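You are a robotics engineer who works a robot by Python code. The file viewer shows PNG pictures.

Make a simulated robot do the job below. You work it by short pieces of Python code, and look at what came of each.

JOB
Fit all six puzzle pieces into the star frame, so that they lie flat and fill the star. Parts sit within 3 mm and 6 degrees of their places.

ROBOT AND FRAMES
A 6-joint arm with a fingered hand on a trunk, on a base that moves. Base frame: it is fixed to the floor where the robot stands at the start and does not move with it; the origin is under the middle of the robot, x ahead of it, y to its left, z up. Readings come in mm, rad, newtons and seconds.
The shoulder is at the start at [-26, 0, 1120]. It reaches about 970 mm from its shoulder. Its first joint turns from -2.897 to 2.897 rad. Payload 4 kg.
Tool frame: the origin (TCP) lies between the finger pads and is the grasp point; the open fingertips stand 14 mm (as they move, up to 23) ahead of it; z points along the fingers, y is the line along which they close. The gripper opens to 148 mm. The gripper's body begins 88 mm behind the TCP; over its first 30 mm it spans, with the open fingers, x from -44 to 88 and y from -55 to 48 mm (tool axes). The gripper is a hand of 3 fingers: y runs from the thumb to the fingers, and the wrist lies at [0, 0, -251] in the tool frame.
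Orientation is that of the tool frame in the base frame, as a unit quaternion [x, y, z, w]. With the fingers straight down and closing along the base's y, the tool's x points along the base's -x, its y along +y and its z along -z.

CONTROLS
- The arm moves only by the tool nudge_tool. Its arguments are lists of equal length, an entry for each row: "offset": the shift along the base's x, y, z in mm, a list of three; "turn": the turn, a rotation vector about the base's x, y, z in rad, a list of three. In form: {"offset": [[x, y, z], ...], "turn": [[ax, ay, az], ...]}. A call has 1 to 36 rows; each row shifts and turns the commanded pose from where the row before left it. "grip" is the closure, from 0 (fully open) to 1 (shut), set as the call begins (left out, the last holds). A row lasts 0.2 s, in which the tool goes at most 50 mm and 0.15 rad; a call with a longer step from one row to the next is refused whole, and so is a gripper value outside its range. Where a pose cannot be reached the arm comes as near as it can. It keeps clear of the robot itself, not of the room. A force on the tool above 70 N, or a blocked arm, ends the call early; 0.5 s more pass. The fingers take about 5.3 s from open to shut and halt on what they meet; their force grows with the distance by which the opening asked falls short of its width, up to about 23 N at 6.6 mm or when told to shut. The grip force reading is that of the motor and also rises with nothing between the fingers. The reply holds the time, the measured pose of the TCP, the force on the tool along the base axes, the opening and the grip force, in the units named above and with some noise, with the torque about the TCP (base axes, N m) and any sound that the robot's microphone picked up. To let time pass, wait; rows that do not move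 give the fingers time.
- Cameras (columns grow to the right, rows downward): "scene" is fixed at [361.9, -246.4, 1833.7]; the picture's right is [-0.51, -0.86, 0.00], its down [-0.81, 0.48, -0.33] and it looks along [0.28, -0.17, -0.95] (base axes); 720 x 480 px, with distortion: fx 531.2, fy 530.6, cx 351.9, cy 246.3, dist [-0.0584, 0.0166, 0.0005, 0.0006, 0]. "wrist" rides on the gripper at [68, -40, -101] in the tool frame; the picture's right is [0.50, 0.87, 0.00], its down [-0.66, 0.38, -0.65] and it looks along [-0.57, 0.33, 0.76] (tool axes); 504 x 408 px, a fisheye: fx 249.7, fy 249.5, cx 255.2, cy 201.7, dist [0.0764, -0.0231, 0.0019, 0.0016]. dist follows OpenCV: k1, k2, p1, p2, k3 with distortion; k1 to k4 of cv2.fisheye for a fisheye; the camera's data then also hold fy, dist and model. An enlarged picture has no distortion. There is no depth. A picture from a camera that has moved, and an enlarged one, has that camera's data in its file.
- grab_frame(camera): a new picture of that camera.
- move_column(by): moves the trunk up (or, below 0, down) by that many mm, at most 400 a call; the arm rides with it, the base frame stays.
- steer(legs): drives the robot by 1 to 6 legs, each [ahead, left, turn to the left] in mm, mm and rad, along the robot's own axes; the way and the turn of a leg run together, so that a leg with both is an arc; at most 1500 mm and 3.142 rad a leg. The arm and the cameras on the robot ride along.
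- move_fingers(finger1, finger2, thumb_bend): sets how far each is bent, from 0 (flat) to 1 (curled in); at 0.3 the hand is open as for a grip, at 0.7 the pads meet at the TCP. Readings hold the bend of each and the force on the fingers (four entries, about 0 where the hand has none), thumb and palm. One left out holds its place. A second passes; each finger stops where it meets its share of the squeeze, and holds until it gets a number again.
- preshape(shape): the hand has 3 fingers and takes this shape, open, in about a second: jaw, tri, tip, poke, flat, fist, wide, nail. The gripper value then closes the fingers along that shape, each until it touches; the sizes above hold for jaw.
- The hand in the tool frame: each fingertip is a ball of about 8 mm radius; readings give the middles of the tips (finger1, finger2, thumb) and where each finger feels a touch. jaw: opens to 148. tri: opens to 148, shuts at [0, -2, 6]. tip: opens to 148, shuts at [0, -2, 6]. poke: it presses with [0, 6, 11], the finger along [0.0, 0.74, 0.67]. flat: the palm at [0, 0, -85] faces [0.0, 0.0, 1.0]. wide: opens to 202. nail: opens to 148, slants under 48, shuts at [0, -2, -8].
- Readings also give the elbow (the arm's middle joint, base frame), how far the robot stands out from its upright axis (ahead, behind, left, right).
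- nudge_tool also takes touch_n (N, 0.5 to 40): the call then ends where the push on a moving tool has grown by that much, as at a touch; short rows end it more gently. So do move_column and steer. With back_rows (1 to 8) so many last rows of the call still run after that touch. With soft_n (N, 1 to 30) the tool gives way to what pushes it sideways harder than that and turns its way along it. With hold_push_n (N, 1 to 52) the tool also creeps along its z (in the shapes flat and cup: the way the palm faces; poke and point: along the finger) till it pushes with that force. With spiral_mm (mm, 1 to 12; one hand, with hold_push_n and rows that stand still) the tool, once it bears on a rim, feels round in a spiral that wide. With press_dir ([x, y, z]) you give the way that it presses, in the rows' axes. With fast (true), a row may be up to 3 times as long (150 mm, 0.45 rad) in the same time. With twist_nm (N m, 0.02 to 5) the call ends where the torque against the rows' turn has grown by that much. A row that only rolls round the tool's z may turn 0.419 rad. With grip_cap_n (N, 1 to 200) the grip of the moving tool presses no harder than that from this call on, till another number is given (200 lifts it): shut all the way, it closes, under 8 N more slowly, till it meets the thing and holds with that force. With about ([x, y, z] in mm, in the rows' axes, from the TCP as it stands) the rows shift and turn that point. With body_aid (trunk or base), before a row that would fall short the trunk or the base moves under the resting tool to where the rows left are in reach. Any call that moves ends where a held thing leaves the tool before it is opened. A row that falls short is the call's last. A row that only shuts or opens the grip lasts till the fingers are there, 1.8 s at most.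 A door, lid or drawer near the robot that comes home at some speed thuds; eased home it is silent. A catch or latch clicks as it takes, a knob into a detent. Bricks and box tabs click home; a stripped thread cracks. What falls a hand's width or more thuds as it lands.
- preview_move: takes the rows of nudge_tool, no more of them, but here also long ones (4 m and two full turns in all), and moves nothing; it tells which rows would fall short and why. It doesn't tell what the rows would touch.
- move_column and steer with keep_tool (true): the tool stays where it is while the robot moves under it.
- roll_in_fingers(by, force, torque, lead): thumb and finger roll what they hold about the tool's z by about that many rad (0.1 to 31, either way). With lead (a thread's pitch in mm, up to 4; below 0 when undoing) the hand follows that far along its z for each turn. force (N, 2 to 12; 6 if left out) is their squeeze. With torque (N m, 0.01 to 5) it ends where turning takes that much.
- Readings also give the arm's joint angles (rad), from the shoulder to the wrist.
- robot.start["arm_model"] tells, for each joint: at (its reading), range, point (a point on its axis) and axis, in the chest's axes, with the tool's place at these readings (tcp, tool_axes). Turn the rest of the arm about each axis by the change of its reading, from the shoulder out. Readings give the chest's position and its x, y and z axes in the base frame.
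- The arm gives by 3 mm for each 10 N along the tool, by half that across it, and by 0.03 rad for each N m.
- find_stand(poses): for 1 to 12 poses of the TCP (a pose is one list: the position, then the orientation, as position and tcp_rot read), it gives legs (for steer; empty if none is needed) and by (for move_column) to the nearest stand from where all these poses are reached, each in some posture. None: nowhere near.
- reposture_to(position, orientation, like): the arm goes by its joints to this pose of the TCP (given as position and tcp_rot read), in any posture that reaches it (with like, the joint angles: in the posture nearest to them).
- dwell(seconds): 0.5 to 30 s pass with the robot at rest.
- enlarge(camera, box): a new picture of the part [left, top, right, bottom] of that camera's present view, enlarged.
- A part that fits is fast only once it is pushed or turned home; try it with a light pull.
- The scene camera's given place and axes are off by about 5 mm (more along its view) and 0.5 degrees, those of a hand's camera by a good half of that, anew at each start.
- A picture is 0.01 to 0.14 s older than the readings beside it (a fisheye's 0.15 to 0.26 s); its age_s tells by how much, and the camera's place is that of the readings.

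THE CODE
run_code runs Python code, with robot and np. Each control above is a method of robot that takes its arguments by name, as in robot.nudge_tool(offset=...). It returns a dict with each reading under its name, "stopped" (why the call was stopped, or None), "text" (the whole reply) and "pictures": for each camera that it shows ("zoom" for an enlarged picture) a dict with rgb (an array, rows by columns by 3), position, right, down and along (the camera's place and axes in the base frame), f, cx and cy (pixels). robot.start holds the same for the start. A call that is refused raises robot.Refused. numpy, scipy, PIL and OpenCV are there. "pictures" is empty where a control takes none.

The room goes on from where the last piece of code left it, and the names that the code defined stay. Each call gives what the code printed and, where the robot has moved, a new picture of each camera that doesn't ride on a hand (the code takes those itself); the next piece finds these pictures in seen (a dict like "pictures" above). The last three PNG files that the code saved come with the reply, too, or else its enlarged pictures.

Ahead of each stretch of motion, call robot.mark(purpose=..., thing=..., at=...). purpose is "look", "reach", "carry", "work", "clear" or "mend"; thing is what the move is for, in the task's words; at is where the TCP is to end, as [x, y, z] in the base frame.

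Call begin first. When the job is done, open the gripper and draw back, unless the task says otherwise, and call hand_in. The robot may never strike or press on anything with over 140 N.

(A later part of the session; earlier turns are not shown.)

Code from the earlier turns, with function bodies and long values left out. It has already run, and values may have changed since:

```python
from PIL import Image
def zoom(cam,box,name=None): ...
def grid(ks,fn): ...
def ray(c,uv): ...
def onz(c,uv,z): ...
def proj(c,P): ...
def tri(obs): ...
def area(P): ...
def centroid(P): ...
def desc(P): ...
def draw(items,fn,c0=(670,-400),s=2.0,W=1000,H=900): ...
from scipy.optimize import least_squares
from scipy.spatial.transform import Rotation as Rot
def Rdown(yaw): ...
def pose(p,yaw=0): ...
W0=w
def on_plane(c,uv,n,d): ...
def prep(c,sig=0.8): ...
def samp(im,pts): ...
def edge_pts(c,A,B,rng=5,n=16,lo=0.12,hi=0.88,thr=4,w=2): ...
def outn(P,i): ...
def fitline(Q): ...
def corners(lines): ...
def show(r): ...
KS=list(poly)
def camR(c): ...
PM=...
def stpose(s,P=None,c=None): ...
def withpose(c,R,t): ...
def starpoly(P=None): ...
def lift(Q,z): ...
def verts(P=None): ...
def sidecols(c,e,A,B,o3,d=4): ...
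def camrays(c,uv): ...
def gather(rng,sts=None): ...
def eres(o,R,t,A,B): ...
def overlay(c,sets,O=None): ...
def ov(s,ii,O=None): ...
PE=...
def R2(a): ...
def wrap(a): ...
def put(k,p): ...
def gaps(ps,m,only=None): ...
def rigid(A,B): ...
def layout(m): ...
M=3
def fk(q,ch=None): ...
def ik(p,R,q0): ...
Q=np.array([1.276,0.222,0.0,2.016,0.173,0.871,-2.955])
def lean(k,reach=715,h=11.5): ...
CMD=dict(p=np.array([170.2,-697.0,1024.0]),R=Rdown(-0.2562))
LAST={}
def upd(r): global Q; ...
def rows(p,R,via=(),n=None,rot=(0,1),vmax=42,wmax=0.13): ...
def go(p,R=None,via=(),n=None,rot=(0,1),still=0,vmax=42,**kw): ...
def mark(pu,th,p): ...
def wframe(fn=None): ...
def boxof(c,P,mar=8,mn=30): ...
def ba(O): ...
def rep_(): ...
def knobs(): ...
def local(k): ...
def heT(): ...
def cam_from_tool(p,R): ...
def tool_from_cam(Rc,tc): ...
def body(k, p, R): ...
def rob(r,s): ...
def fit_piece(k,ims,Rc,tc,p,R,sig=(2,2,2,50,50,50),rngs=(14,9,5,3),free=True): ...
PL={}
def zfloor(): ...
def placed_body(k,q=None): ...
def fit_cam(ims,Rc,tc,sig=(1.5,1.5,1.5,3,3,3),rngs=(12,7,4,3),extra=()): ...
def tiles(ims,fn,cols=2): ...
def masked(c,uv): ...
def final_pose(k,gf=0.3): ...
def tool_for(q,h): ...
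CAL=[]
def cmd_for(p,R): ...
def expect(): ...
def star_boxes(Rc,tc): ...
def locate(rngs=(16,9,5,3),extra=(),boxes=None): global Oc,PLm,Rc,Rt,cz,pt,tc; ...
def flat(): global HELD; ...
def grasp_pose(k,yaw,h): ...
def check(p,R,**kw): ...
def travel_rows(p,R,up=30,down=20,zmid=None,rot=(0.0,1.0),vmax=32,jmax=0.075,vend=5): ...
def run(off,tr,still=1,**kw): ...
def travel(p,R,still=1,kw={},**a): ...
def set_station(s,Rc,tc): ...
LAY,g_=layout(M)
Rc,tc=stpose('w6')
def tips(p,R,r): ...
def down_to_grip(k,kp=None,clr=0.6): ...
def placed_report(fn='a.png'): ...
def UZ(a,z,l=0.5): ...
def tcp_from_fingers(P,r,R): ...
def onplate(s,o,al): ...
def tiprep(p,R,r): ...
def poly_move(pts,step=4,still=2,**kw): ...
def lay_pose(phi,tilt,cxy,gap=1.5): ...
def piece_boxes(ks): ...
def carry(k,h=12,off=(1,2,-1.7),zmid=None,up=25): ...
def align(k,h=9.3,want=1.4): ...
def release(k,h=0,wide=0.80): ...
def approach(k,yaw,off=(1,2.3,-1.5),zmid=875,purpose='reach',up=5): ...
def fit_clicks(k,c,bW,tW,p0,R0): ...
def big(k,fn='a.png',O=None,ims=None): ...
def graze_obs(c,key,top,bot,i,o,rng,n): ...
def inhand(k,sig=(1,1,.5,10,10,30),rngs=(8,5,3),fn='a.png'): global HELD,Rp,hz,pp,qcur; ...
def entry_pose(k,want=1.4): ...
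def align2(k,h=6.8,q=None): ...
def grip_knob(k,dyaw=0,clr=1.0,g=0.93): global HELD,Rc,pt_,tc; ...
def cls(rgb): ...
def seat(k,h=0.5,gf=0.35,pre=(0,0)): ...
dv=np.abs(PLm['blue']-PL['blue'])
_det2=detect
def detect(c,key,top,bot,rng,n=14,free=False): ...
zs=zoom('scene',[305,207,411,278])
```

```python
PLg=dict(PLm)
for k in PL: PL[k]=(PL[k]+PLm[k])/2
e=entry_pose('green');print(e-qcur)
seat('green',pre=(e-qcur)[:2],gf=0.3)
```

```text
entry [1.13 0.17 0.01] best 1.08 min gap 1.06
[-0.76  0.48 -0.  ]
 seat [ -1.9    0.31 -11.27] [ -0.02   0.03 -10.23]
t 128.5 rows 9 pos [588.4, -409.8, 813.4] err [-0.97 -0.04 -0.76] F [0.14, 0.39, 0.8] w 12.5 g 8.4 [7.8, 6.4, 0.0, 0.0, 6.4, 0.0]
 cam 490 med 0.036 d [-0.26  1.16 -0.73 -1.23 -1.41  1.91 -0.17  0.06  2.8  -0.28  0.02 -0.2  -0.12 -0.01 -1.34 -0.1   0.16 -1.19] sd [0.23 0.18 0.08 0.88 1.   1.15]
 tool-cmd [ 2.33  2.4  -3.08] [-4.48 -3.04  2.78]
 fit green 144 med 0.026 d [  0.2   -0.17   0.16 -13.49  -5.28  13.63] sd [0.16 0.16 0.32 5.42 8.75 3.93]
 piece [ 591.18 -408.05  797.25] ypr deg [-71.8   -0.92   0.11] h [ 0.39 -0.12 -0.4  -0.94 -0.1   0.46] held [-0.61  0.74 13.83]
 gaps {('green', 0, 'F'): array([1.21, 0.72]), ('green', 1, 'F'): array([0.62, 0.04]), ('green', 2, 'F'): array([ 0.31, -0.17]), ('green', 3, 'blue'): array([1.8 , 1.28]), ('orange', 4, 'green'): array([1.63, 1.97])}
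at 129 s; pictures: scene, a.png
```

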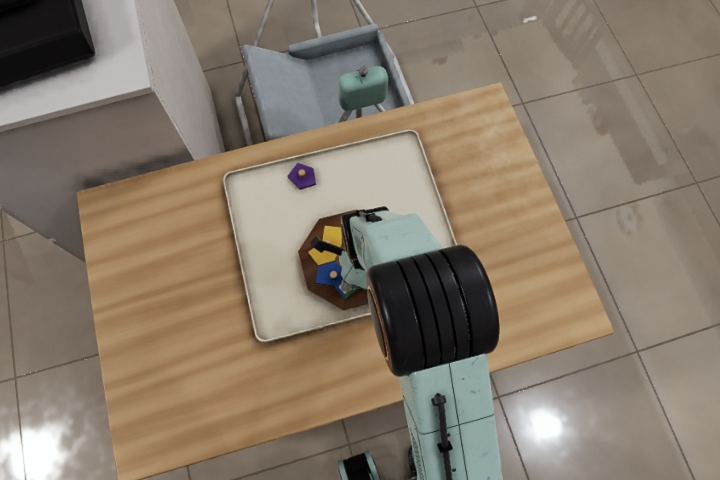

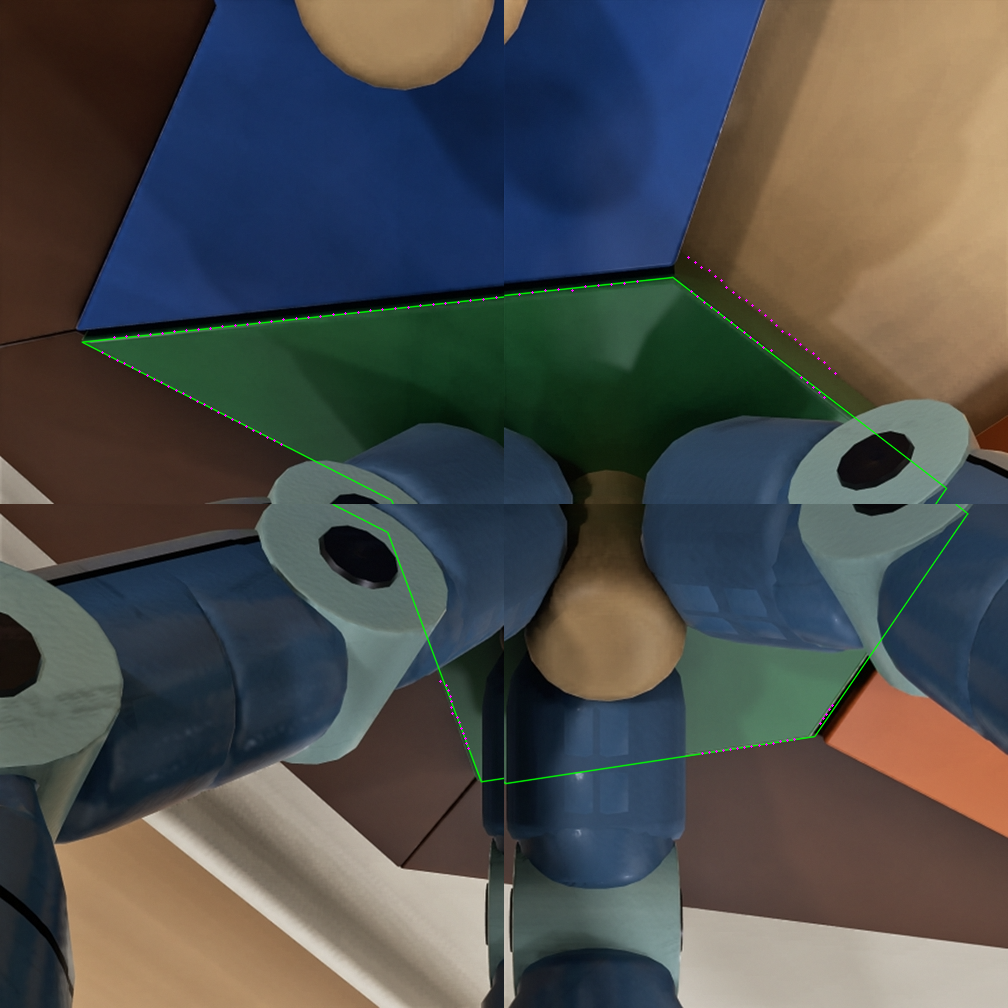

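```python
release('green',0.0,wide=0.82)
locate(rngs=(16,9,5,3,2));print(PLm);dv=np.abs(PLm['green']-PL['green']);PL['green']=PLm['green'];PLh=dict(PLm);print(gaps(PL,M,only='green'));wframe('c.png')
if dv[:2].max()<1: approach('purple',-161,off=(2.0,2.0,-1.8),zmid=872,up=8)
```

```text
t 131.5 rows 11 pos [589.0, -410.8, 839.9] err [-0.37 -1.04 -1.36] F [-0.6, 0.6, 0.1] w 28.0 g 0.0 [0.1, 0.1, 0.0, 0.0, 0.1, 0.0]
 cam 705 med 0.035 d [ -0.92  -0.13  -2.33  -0.81  -1.21  -0.16  -0.13   0.12   2.15  -0.26   0.16  -2.7   -0.14   0.05  -1.4   -0.1    0.16  -1.43   0.11  -0.03 -15.23] sd [0.16 0.15 0.06 0.71 0.74 0.78]
 tool-cmd [ 1.52  2.2  -5.44] [-5.3  -4.25  2.62]
{'yellow': array([ 690.73, -384.41,    2.07]), 'red': array([ 687.14, -443.72,   -2.05]), 'orange': array([ 630.29, -463.16,    0.36]), 'blue': array([ 627.34, -361.92,   -1.28]), 'green': array([ 591.29, -408.09,   -1.27])}
{('green', 0, 'F'): array([1.03, 1.08]), ('green', 1, 'F'): array([0.16, 0.13]), ('green', 2, 'F'): array([0.64, 0.69]), ('green', 3, 'blue'): array([1.01, 1.34]), ('orange', 4, 'green'): array([1.91, 1.75])}
 lean 6.4
t 136.6 rows 25 pos [858.1, -421.3, 829.7] err [-0.23 -1.05 -1.03] F [-0.47, 0.19, -0.27] w 24.7 g 0.2 [0.0, 0.0, 0.0, 0.0, 0.0, 0.0]
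 cam 307 med 0.042 d [ 0.93 -0.89 -1.22  1.66 -1.15  1.68  0.27 -0.24 -0.04  0.   -0.03 -0.54 -0.   -0.   -0.   -0.16  0.15  0.09 -0.54 -0.25 -3.16] sd [0.16 0.21 0.25 0.81 0.85 0.52]
 tool-cmd [ 3.17  1.22 -3.18] [ 1.66 -1.15  1.68]
[ 1.18 -0.77 31.12] [-0.06  1.22  0.    0.58 -0.01  1.1   1.04]
at 137 s; pictures: scene, c.png, b.png, a.png
```

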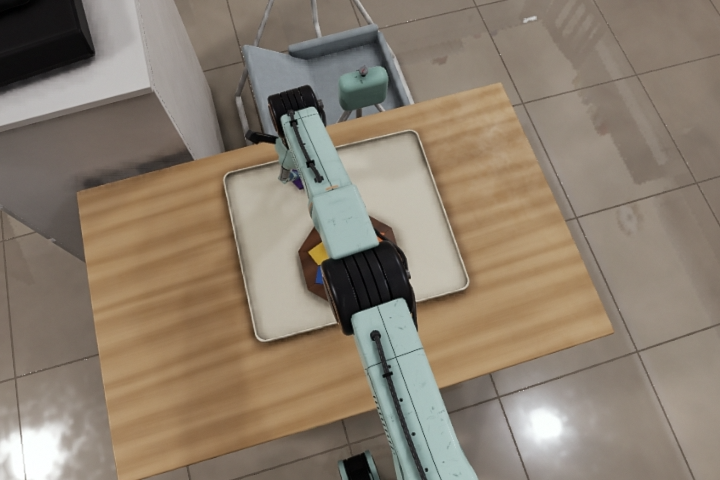

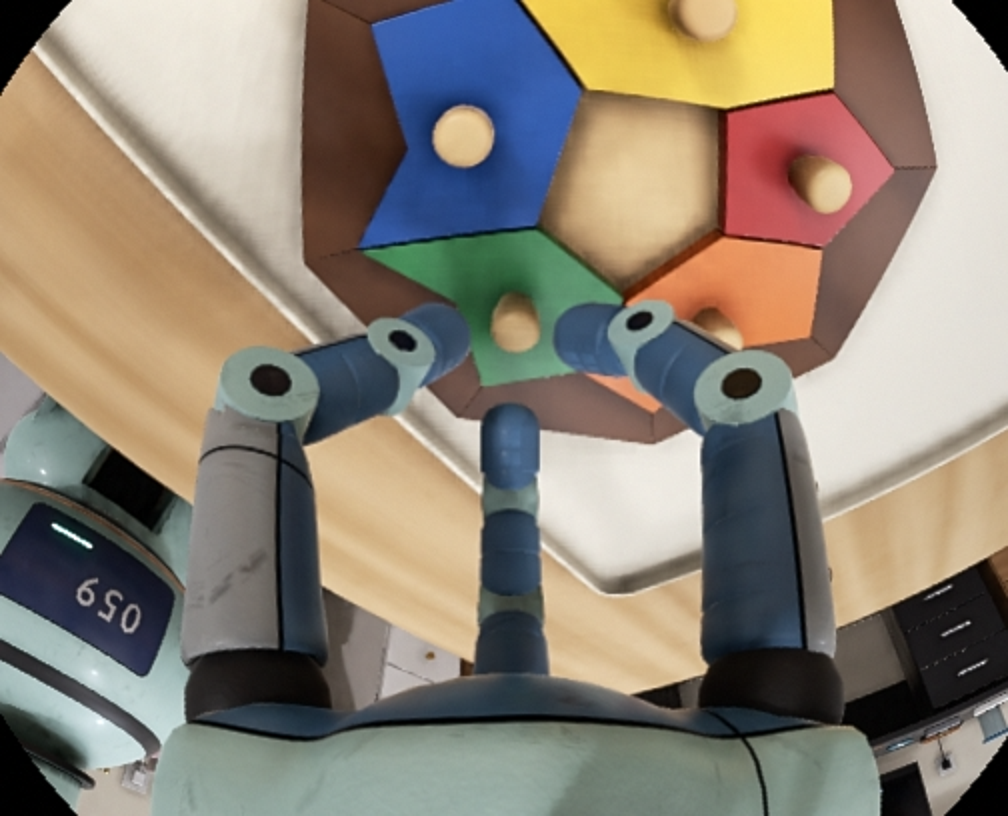

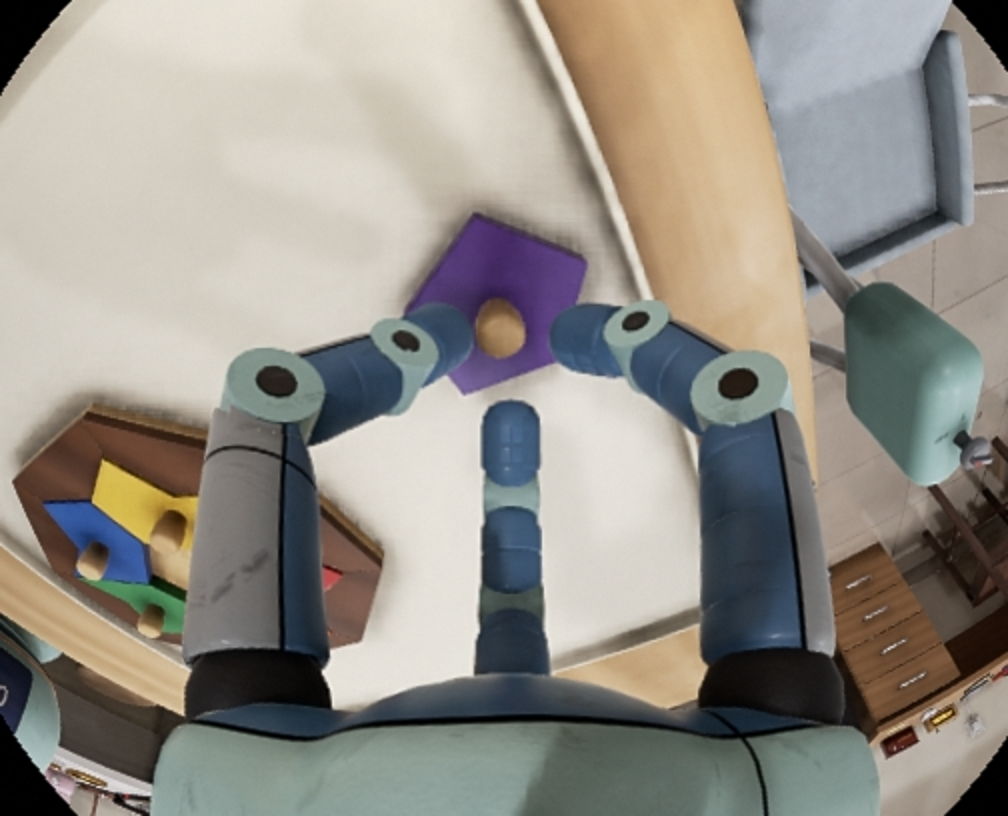

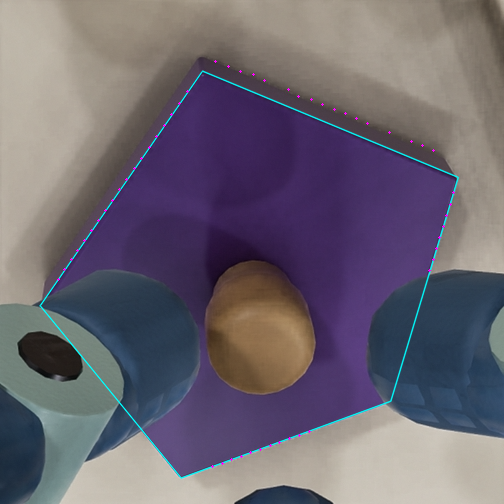

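```python
PL.update(PLh)
grip_knob('purple',clr=0.8)
```

```text
down [ -1.18   0.77 -21.  ] h 10.118232807715481
t 138.0 rows 5 pos [856.0, -420.4, 809.4] err [-1.16 -0.92 -0.32] [ 2.04 -6.55  6.77] F [-0.1, -0.5, 0.0] w 24.7 g 0.1 [0.0, 0.1, 0.0, 0.0, 0.1, 0.0]
t 139.4 rows 1 pos [855.9, -420.3, 809.3] err [-1.26 -0.82 -0.42] [ 2.04 -6.55  6.77] F [-0.2, -0.2, -0.4] w 13.8 g 12.1 [9.4, 9.1, 0.0, 0.1, 9.2, 0.0]
[[10.2, 5.3, 5.3], [-10.8, 6.0, 4.2], [0.0, -12.7, 5.4]] [[6.8, 2.2, 5.3], [-7.4, 3.0, 5.9], [-0.9, -7.7, 6.7]]
 cam 263 med 0.043 d [-0.34 -0.02  0.59  0.03 -2.75  0.96  0.21 -0.29 -0.77 -0.    0.    0.    0.    0.    0.   -0.2   0.01  1.25 -0.45 -0.35  0.28] sd [0.35 0.53 0.36 1.12 1.21 1.45]
 tool-cmd [ 3.19  1.17 -2.7 ] [ 1.68 -3.9   2.65]
 fit purple 102 med 0.017 d [ -1.6   -1.19   0.15 -25.63 -12.32 -26.54] sd [0.11 0.17 0.41 7.51 7.83 3.23]
 piece [ 859.39 -419.57  790.62] ypr deg [-1.51 -0.73 -1.46] h [-6.14 -5.93 -6.69 -7.54 -7.24] held [-2.97 -0.04 16.21]
at 139 s; pictures: scene, a.png
```

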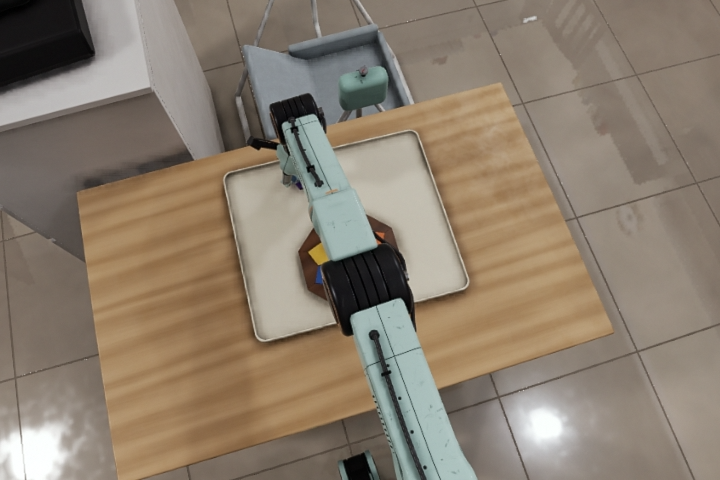

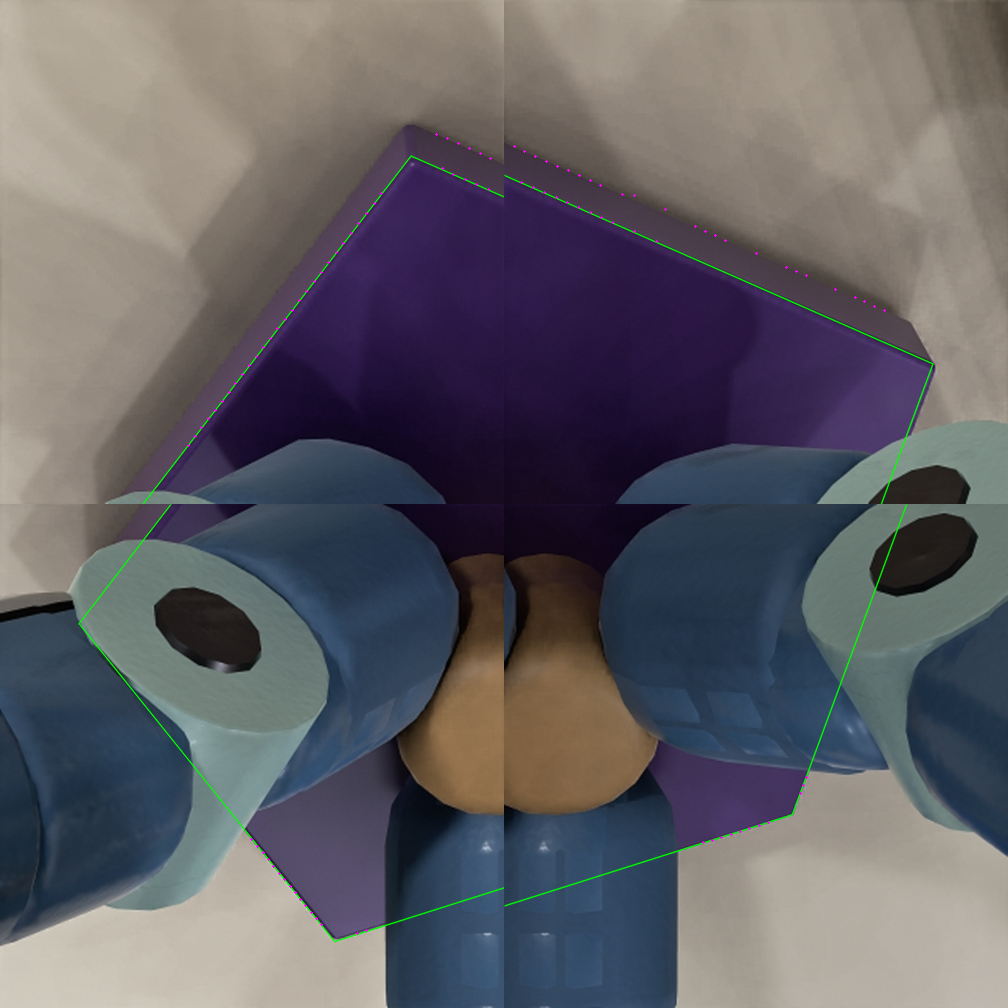

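```python
carry('purple',h=13,off=(2.0,2.0,-2.5),zmid=885,up=25);print(LAST['fingertips'],Q)
```

```text
entry [ 0.05  0.07 -0.  ] best 1.22 min gap 1.20
t 144.5 rows 25 pos [643.0, -413.2, 829.6] err [-0.81 -0.43  0.34] F [-0.21, -0.31, -0.43] w 13.9 g 12.4 [10.2, 9.1, 0.0, 0.0, 10.3, 0.0]
 cam 530 med 0.027 d [ 0.03 -0.23  0.28  0.69  2.   -2.22  0.1  -0.19  0.33  0.15  0.02  3.74  0.13 -0.27 -0.04 -0.   -0.2   0.11 -0.04 -0.4   2.57] sd [0.19 0.17 0.09 0.86 0.89 0.81]
 tool-cmd [ 1.66  1.9  -2.21] [ 0.69  2.   -2.22]
 fit purple 140 med 0.016 d [  0.26  -0.08   0.09  -0.92 -19.55   1.84] sd [ 0.11  0.15  0.43 11.03  6.17  3.55]
 piece [ 644.76 -412.02  810.73] ypr deg [11.9  -0.98 -0.22] h [13.98 13.56 12.92 12.9  13.56] held [-2.79  0.17 16.14]
 gaps {('green', 4, 'purple'): array([1.22, 1.22]), ('blue', 5, 'purple'): array([1.74, 1.54]), ('yellow', 5, 'purple'): array([1.4 , 1.31]), ('red', 1, 'purple'): array([1.1 , 1.23]), ('orange', 5, 'purple'): array([1.41, 1.54])}
[[10.2, 5.3, 5.3], [-10.8, 6.0, 4.2], [0.0, -12.7, 5.4]] [0.03 0.67 0.   1.79 0.14 0.47 0.6 ]
at 145 s; pictures: scene, b.png, a.png
```

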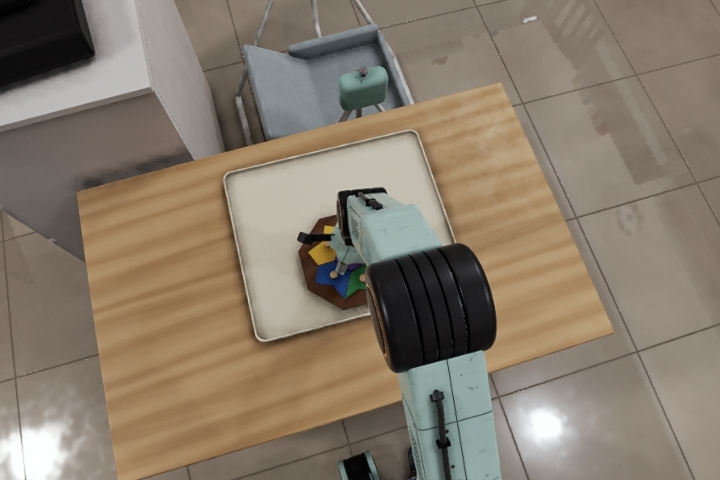

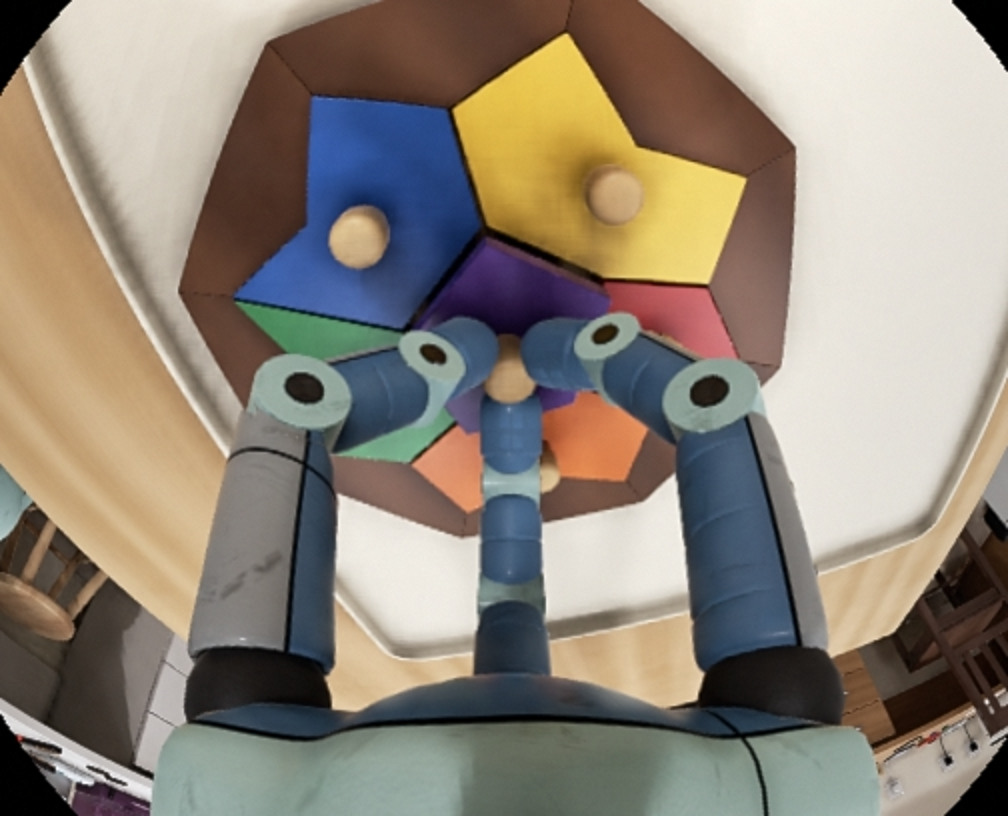

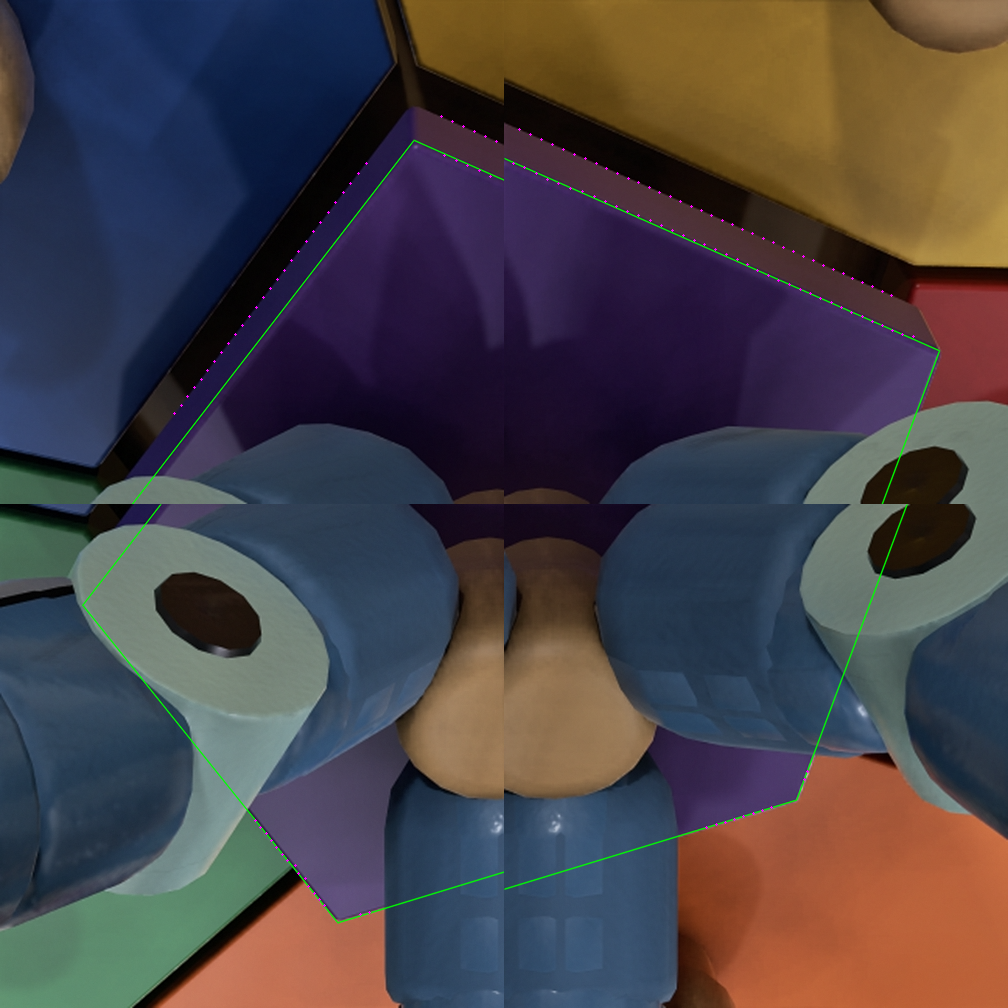

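```python
for k in PL: PL[k]=(PL[k]+PLm[k])/2
d=cmd_for(*tool_for(final_pose('purple'),0.6))[0]-CMD['p']
seat('purple',h=0.6,pre=d[:2])
```

```text
seat [  0.36   0.   -12.8 ] [ 0.15 17.55  2.07]
t 146.6 rows 9 pos [643.4, -412.8, 816.2] err [-0.77 -0.03 -0.27] F [0.18, 0.05, -0.05] w 13.9 g 11.8 [10.1, 9.0, 0.0, 0.0, 10.5, 0.1]
 cam 497 med 0.025 d [-0.53  0.89  0.38 -1.78 -5.23  5.84  0.18 -0.2  -0.19  0.09  0.19 -0.57  0.03 -0.12  0.59  0.16 -0.01  0.62 -0.19 -0.23 -0.38] sd [0.17 0.16 0.09 0.85 0.83 0.88]
 tool-cmd [ 2.11  2.43 -1.85] [-1.09 -3.23  3.61]
 fit purple 92 med 0.019 d [ 0.08 -0.02  0.2  -0.55 -3.31 -1.67] sd [0.1  0.19 0.4  7.79 6.16 3.63]
 piece [ 645.46 -411.54  798.5 ] ypr deg [12.26 -0.45 -0.23] h [1.45 1.31 0.98 0.89 1.17] held [-2.72  0.23 15.94]
 gaps {('green', 4, 'purple'): array([1.81, 1.99]), ('blue', 5, 'purple'): array([1.34, 1.39]), ('yellow', 5, 'purple'): array([0.46, 0.62]), ('red', 1, 'purple'): array([0.9, 1.2]), ('orange', 5, 'purple'): array([1.94, 2.31])}
at 147 s; pictures: scene, a.png
```

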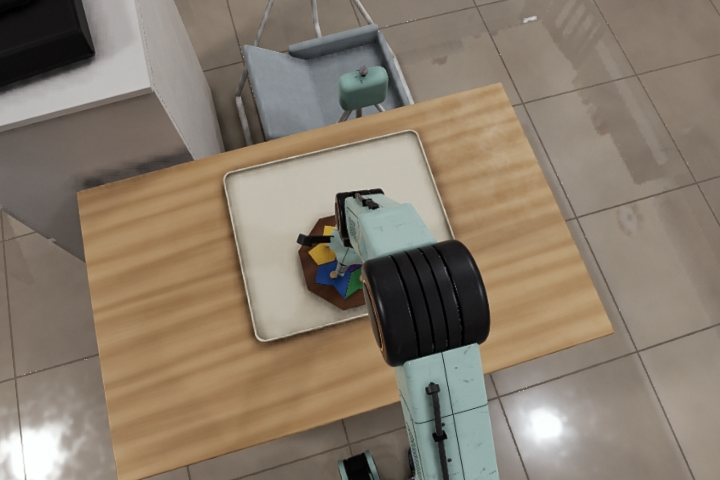

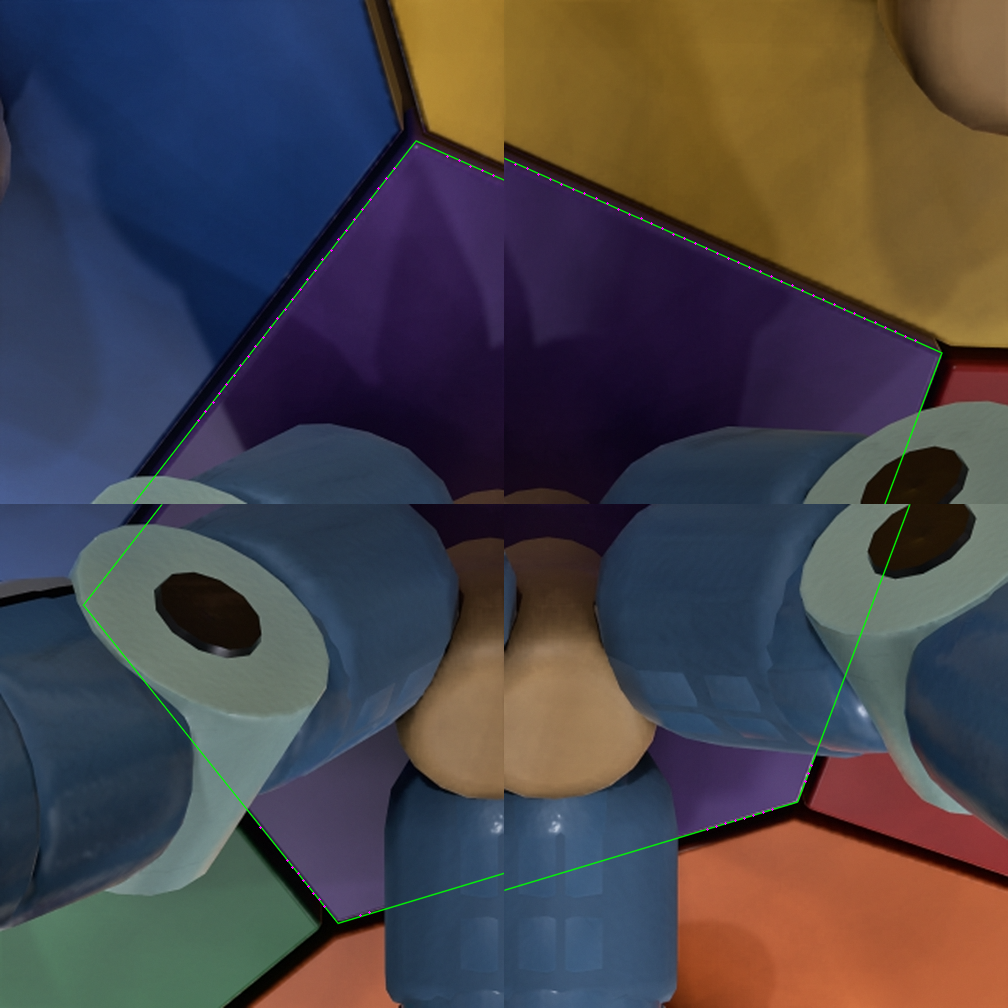

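```python
release('purple',0.9,wide=0.82)
wframe('b.png');locate(rngs=(16,9,5,3,2));placed_report()
```

```text
t 149.7 rows 11 pos [643.1, -413.2, 841.6] err [-1.07 -0.43 -1.07] F [-0.5, -0.9, 1.1] w 28.2 g 0.1 [0.0, 0.0, 0.0, 0.0, 0.0, 0.1]
 cam 696 med 0.037 d [-0.66 -0.37 -0.56 -0.58 -1.15  0.79  0.07 -0.18 -1.34  0.07 -0.04  1.95  0.09 -0.07 -1.   -0.1  -0.26  0.78 -0.03 -0.14  1.42  0.03  0.03  5.2 ] sd [0.13 0.12 0.06 0.59 0.62 0.54]
 tool-cmd [ 1.62  1.98 -2.4 ] [-1.66 -4.37  4.4 ]
{'yellow': array([ 690.85, -384.68,    2.07]), 'red': array([ 687.29, -443.74,   -2.05]), 'orange': array([ 630.44, -463.37,    0.36]), 'blue': array([ 627.24, -362.27,   -1.28]), 'green': array([ 591.24, -408.43,   -1.27]), 'purple': array([ 645.49, -411.51,    0.22])}
{('yellow', 0, 'F'): array([0.71, 0.66]), ('yellow', 1, 'F'): array([0.33, 0.24]), ('yellow', 2, 'F'): array([0.41, 0.38]), ('yellow', 3, 'F'): array([0.27, 0.07]), ('red', 3, 'F'): array([0.78, 0.69]), ('red', 4, 'F'): array([0.3 , 0.29]), ('orange', 0, 'F'): array([0.36, 0.54]), ('orange', 1, 'F'): array([ 0.02, -0.01]), ('orange', 2, 'F'): array([0.01, 0.21]), ('orange', 3, 'F'): array([0.29, 0.43]), ('blue', 1, 'F'): array([0.43, 0.36]), ('blue', 2, 'F'): array([0.21, 0.19]), ('blue', 3, 'F'): array([0.62, 0.55]), ('green', 0, 'F'): array([0.78, 0.73]), ('green', 1, 'F'): array([0.41, 0.28]), ('green', 2, 'F'): array([0.5 , 0.46]), ('green', 3, 'blue'): array([1.16, 1.31]), ('blue', 4, 'yellow'): array([1.43, 1.74]), ('yellow', 4, 'red'): array([1.59, 1.36]), ('red', 0, 'orange'): array([1.23, 1.26]), ('orange', 4, 'green'): array([1.63, 1.64]), ('green', 4, 'purple'): array([1.74, 2.07]), ('blue', 5, 'purple'): array([0.99, 1.22]), ('yellow', 5, 'purple'): array([0.27, 0.69]), ('red', 1, 'purple'): array([0.99, 1.41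]), ('orange', 5, 'purple'): array([1.89, 2.49])}
at 150 s; pictures: scene, b.png, a.png
```

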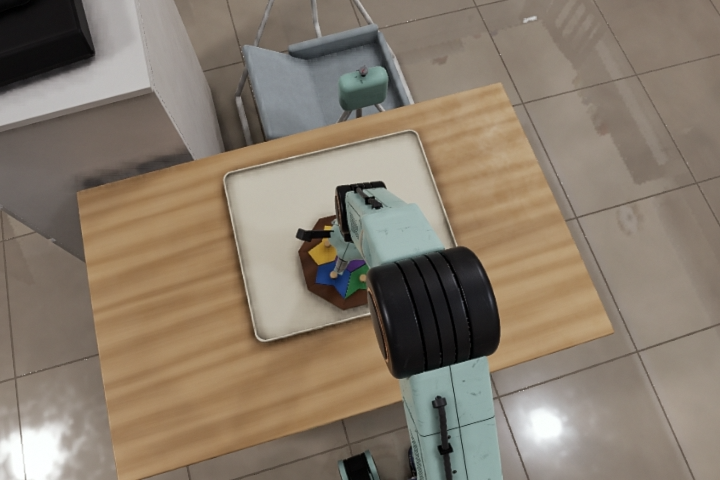

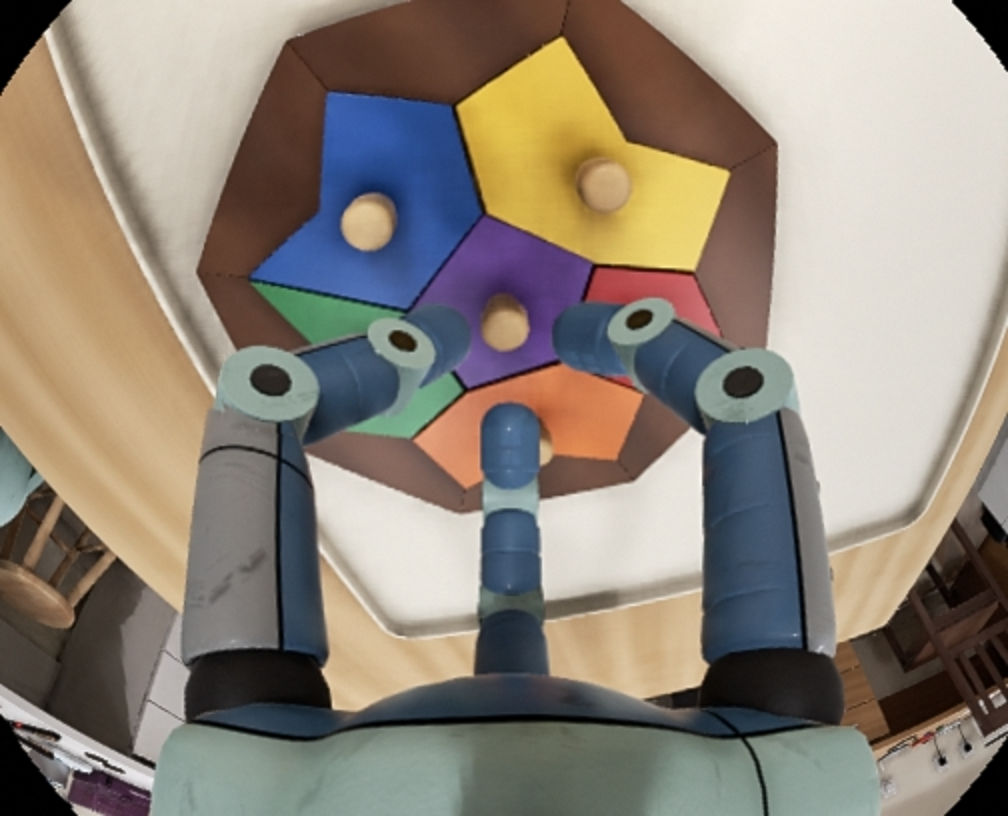

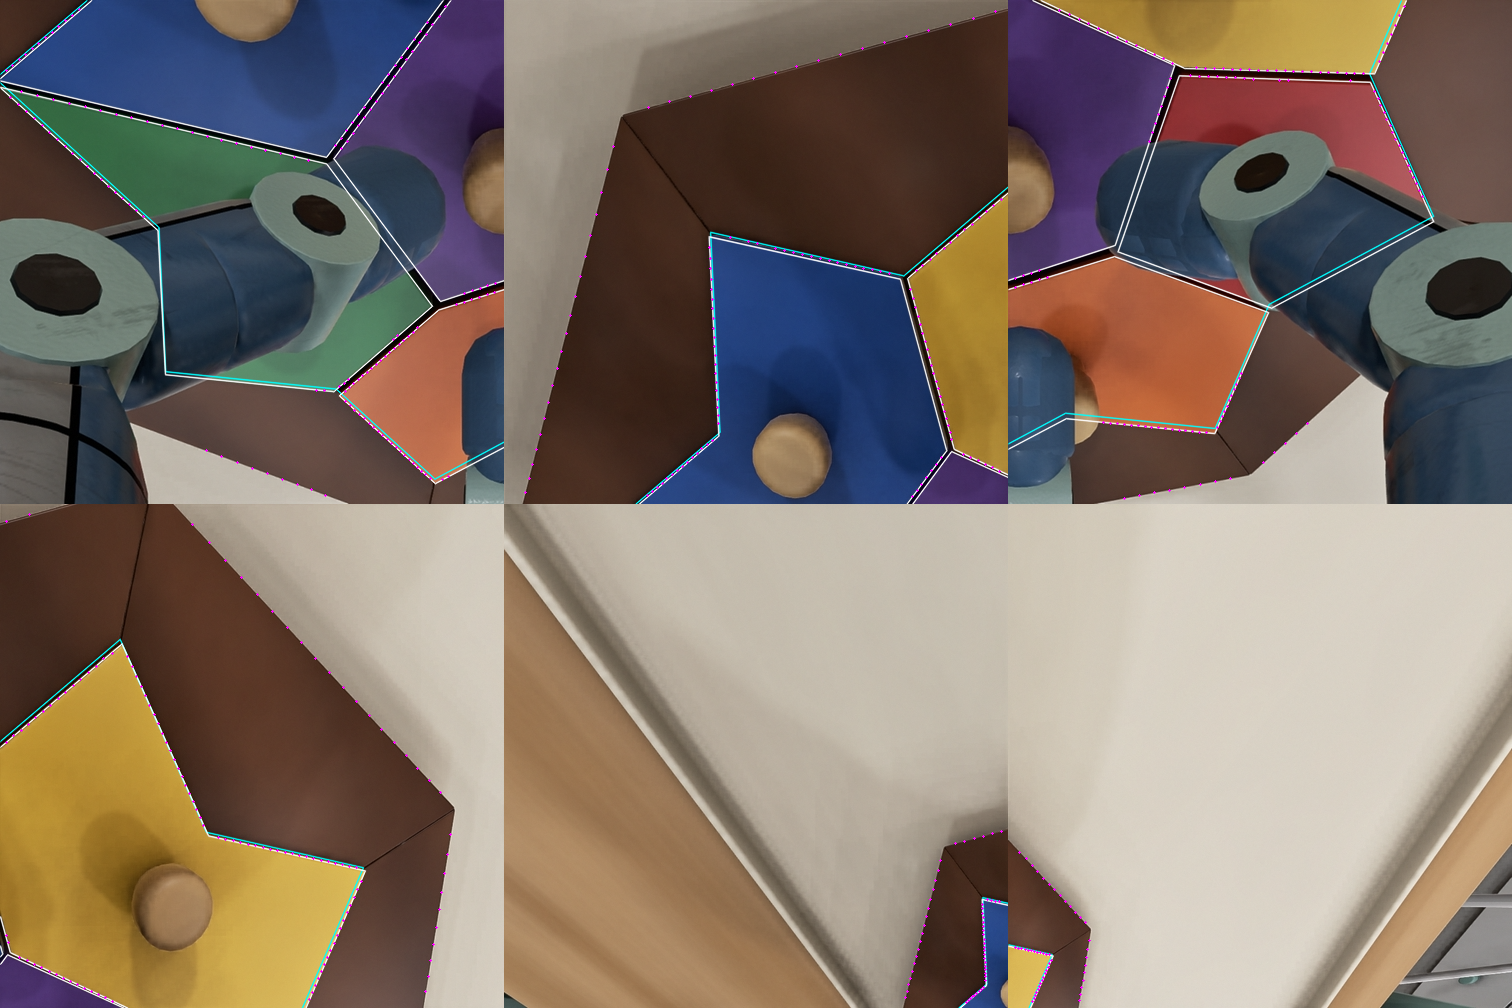

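```python
czF=[withpose(c,Rc,tc) for c in cz]
p=np.array([470.,-640,1000]);mark('clear','star frame',p)
o,t=rows(p,Rdown(np.radians(-165)),via=[CMD['p']+[0,0,110],CMD['p']+[-30,-40,160]],n=22,rot=(0.2,1))
run(o,t,still=1,grip=0.0)
zs=zoom('scene',[270,205,432,313]);Image.fromarray(zs['rgb']).resize((1440,964),Image.BICUBIC).save('a.png')
RS,tS=stpose('S');c0=withpose(seen['scene'],RS,tS);zt=zfloor()+PM['z'][1]
for k in KS:
    uu=proj(c0,np.r_[PL[k][:2],zt])[0].round().astype(int);cs=[withpose(zoom('scene',[int(uu[0]-42),int(uu[1]-28),int(uu[0]+42),int(uu[1]+28)]),RS,tS)]+czF
    tb=placed_body(k);OO=[(c,o) for c in cs for o in detect(c,k,*tb,2,n=24,free=True) if o['lev']==1]
    def f(x):
        T=body(k,np.r_[PL[k][:2],zt]+x[:3],Rot.from_rotvec(x[3:]/1000)*Rot.from_euler('z',PL[k][2]))[0]
        return np.r_[rob(np.concatenate([eres(o,camR(c),c['position'],T[o['i']],T[o['j']]) for c,o in OO]),.2),x/[3,3,3,100,100,100]]
    x=least_squares(f,np.zeros(6)).x
    print(k,'off %.2f mm'%np.linalg.norm(PL[k][:2]+x[:2]-LAY[k][:2]),'turn %.2f deg'%np.degrees(wrap(PL[k][2]+x[5]/1000-LAY[k][2])),'height %.2f'%x[2],'tilt %.2f deg'%np.degrees(np.linalg.norm(x[3:5])/1000))
```

```text
t 154.5 rows 23 pos [468.9, -641.2, 999.3] err [-1.1 -1.2 -0.7] F [0.4, -0.3, -0.3] w 147.5 g 0.0 [0.0, 0.1, 0.0, 0.1, 0.0, 0.0]
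orange off 0.48 mm turn 0.03 deg height 0.08 tilt 0.18 deg
purple off 0.97 mm turn 0.62 deg height -0.64 tilt 1.13 deg
blue off 0.37 mm turn 0.09 deg height 0.55 tilt 0.21 deg
yellow off 0.50 mm turn 0.30 deg height 0.37 tilt 0.77 deg
red off 0.19 mm turn -0.50 deg height 1.60 tilt 1.82 deg
green off 0.14 mm turn 0.07 deg height 0.26 tilt 0.29 deg
at 155 s; pictures: scene, a.png
```

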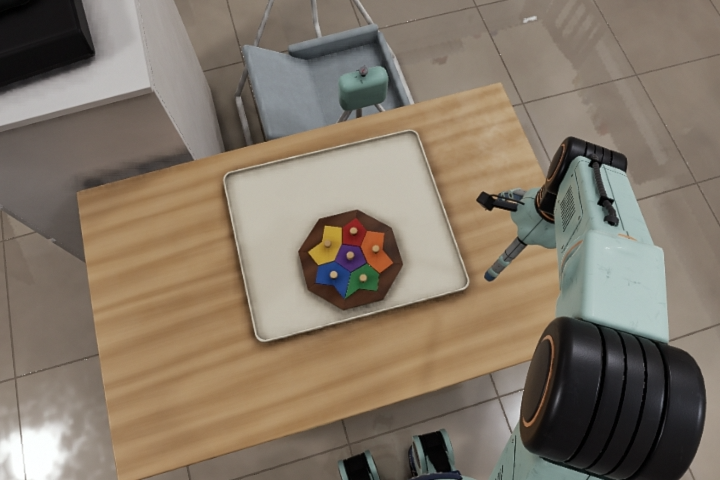

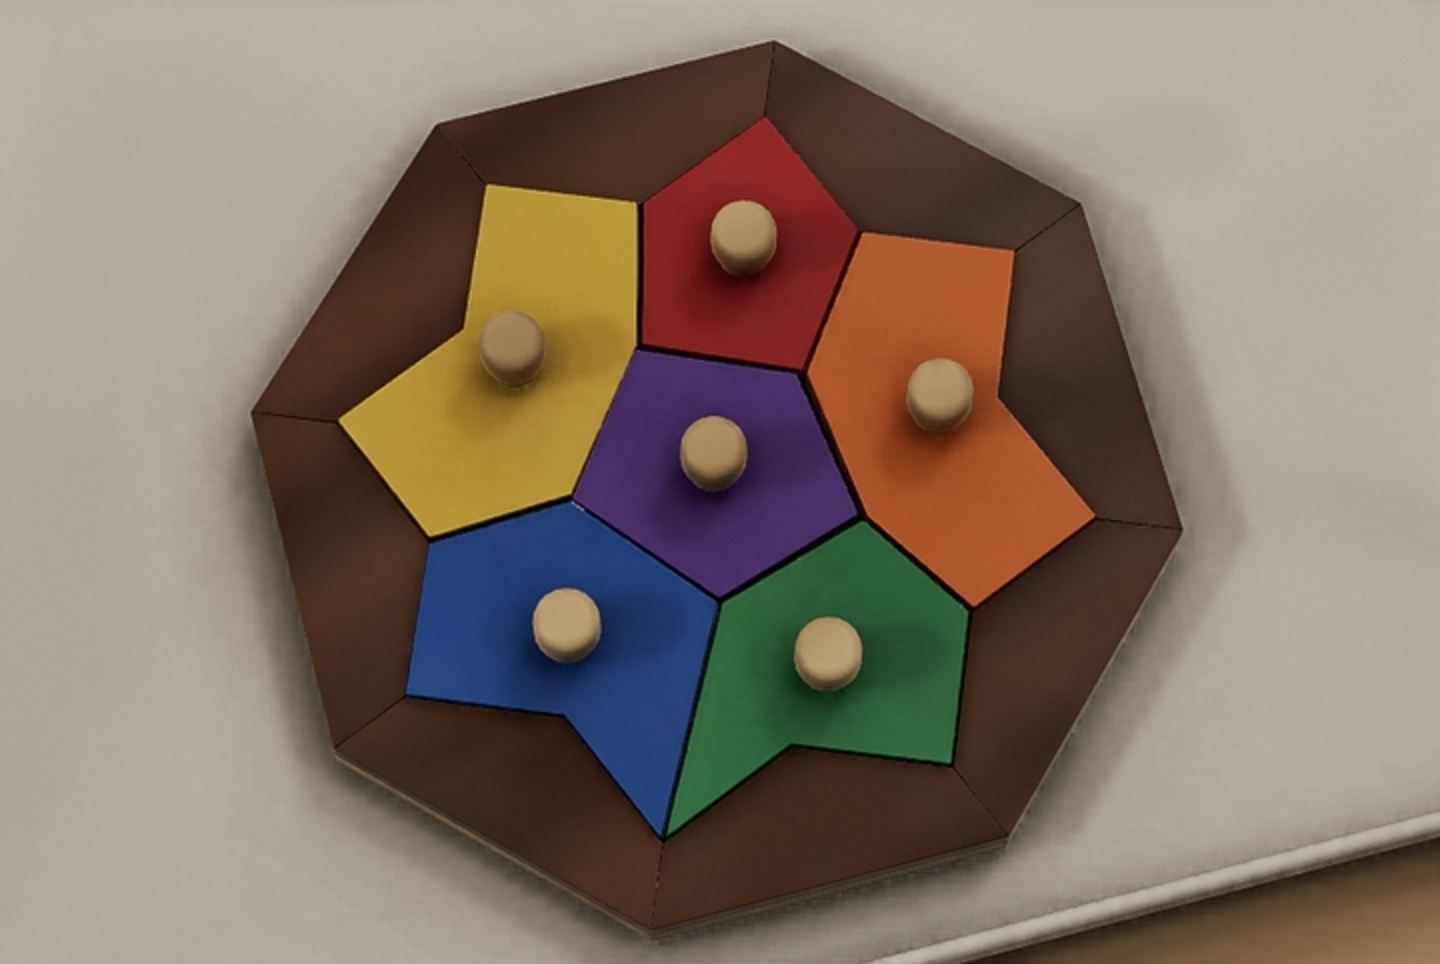

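```python
st_=[c for c in CAL if np.linalg.norm(c['p']-[589.4,-409.8,841.3])<2][-1];R_,t_=cam_from_tool(*st_['v']);cw=dict(W0);cw.update(right=R_[:,0],down=R_[:,1],along=R_[:,2],position=t_);cs_=withpose(zs,RS,tS)
for k,a,b in [('red',(827,187),(744,231)),('blue',(463,137),(567,620)),('green',(516,328),(829,649))]:
    P,e=tri([(cw,(np.array(a)-.5)/2),(cs_,(np.array(b)-.5)/2)]);print(k,P,'knob top above flat piece top',round(P[2]-zt,2),round(e[0],2))
```

```text
red [ 687.82 -444.58  809.95] knob top above flat piece top 12.61 0.39
blue [ 627.69 -361.91  812.56] knob top above flat piece top 15.22 0.48
green [ 592.07 -409.09  810.6 ] knob top above flat piece top 13.26 0.69
at 155 s; pictures: none, as the robot has not moved
```

Request:
hand_in()

```text
Handed in.
```

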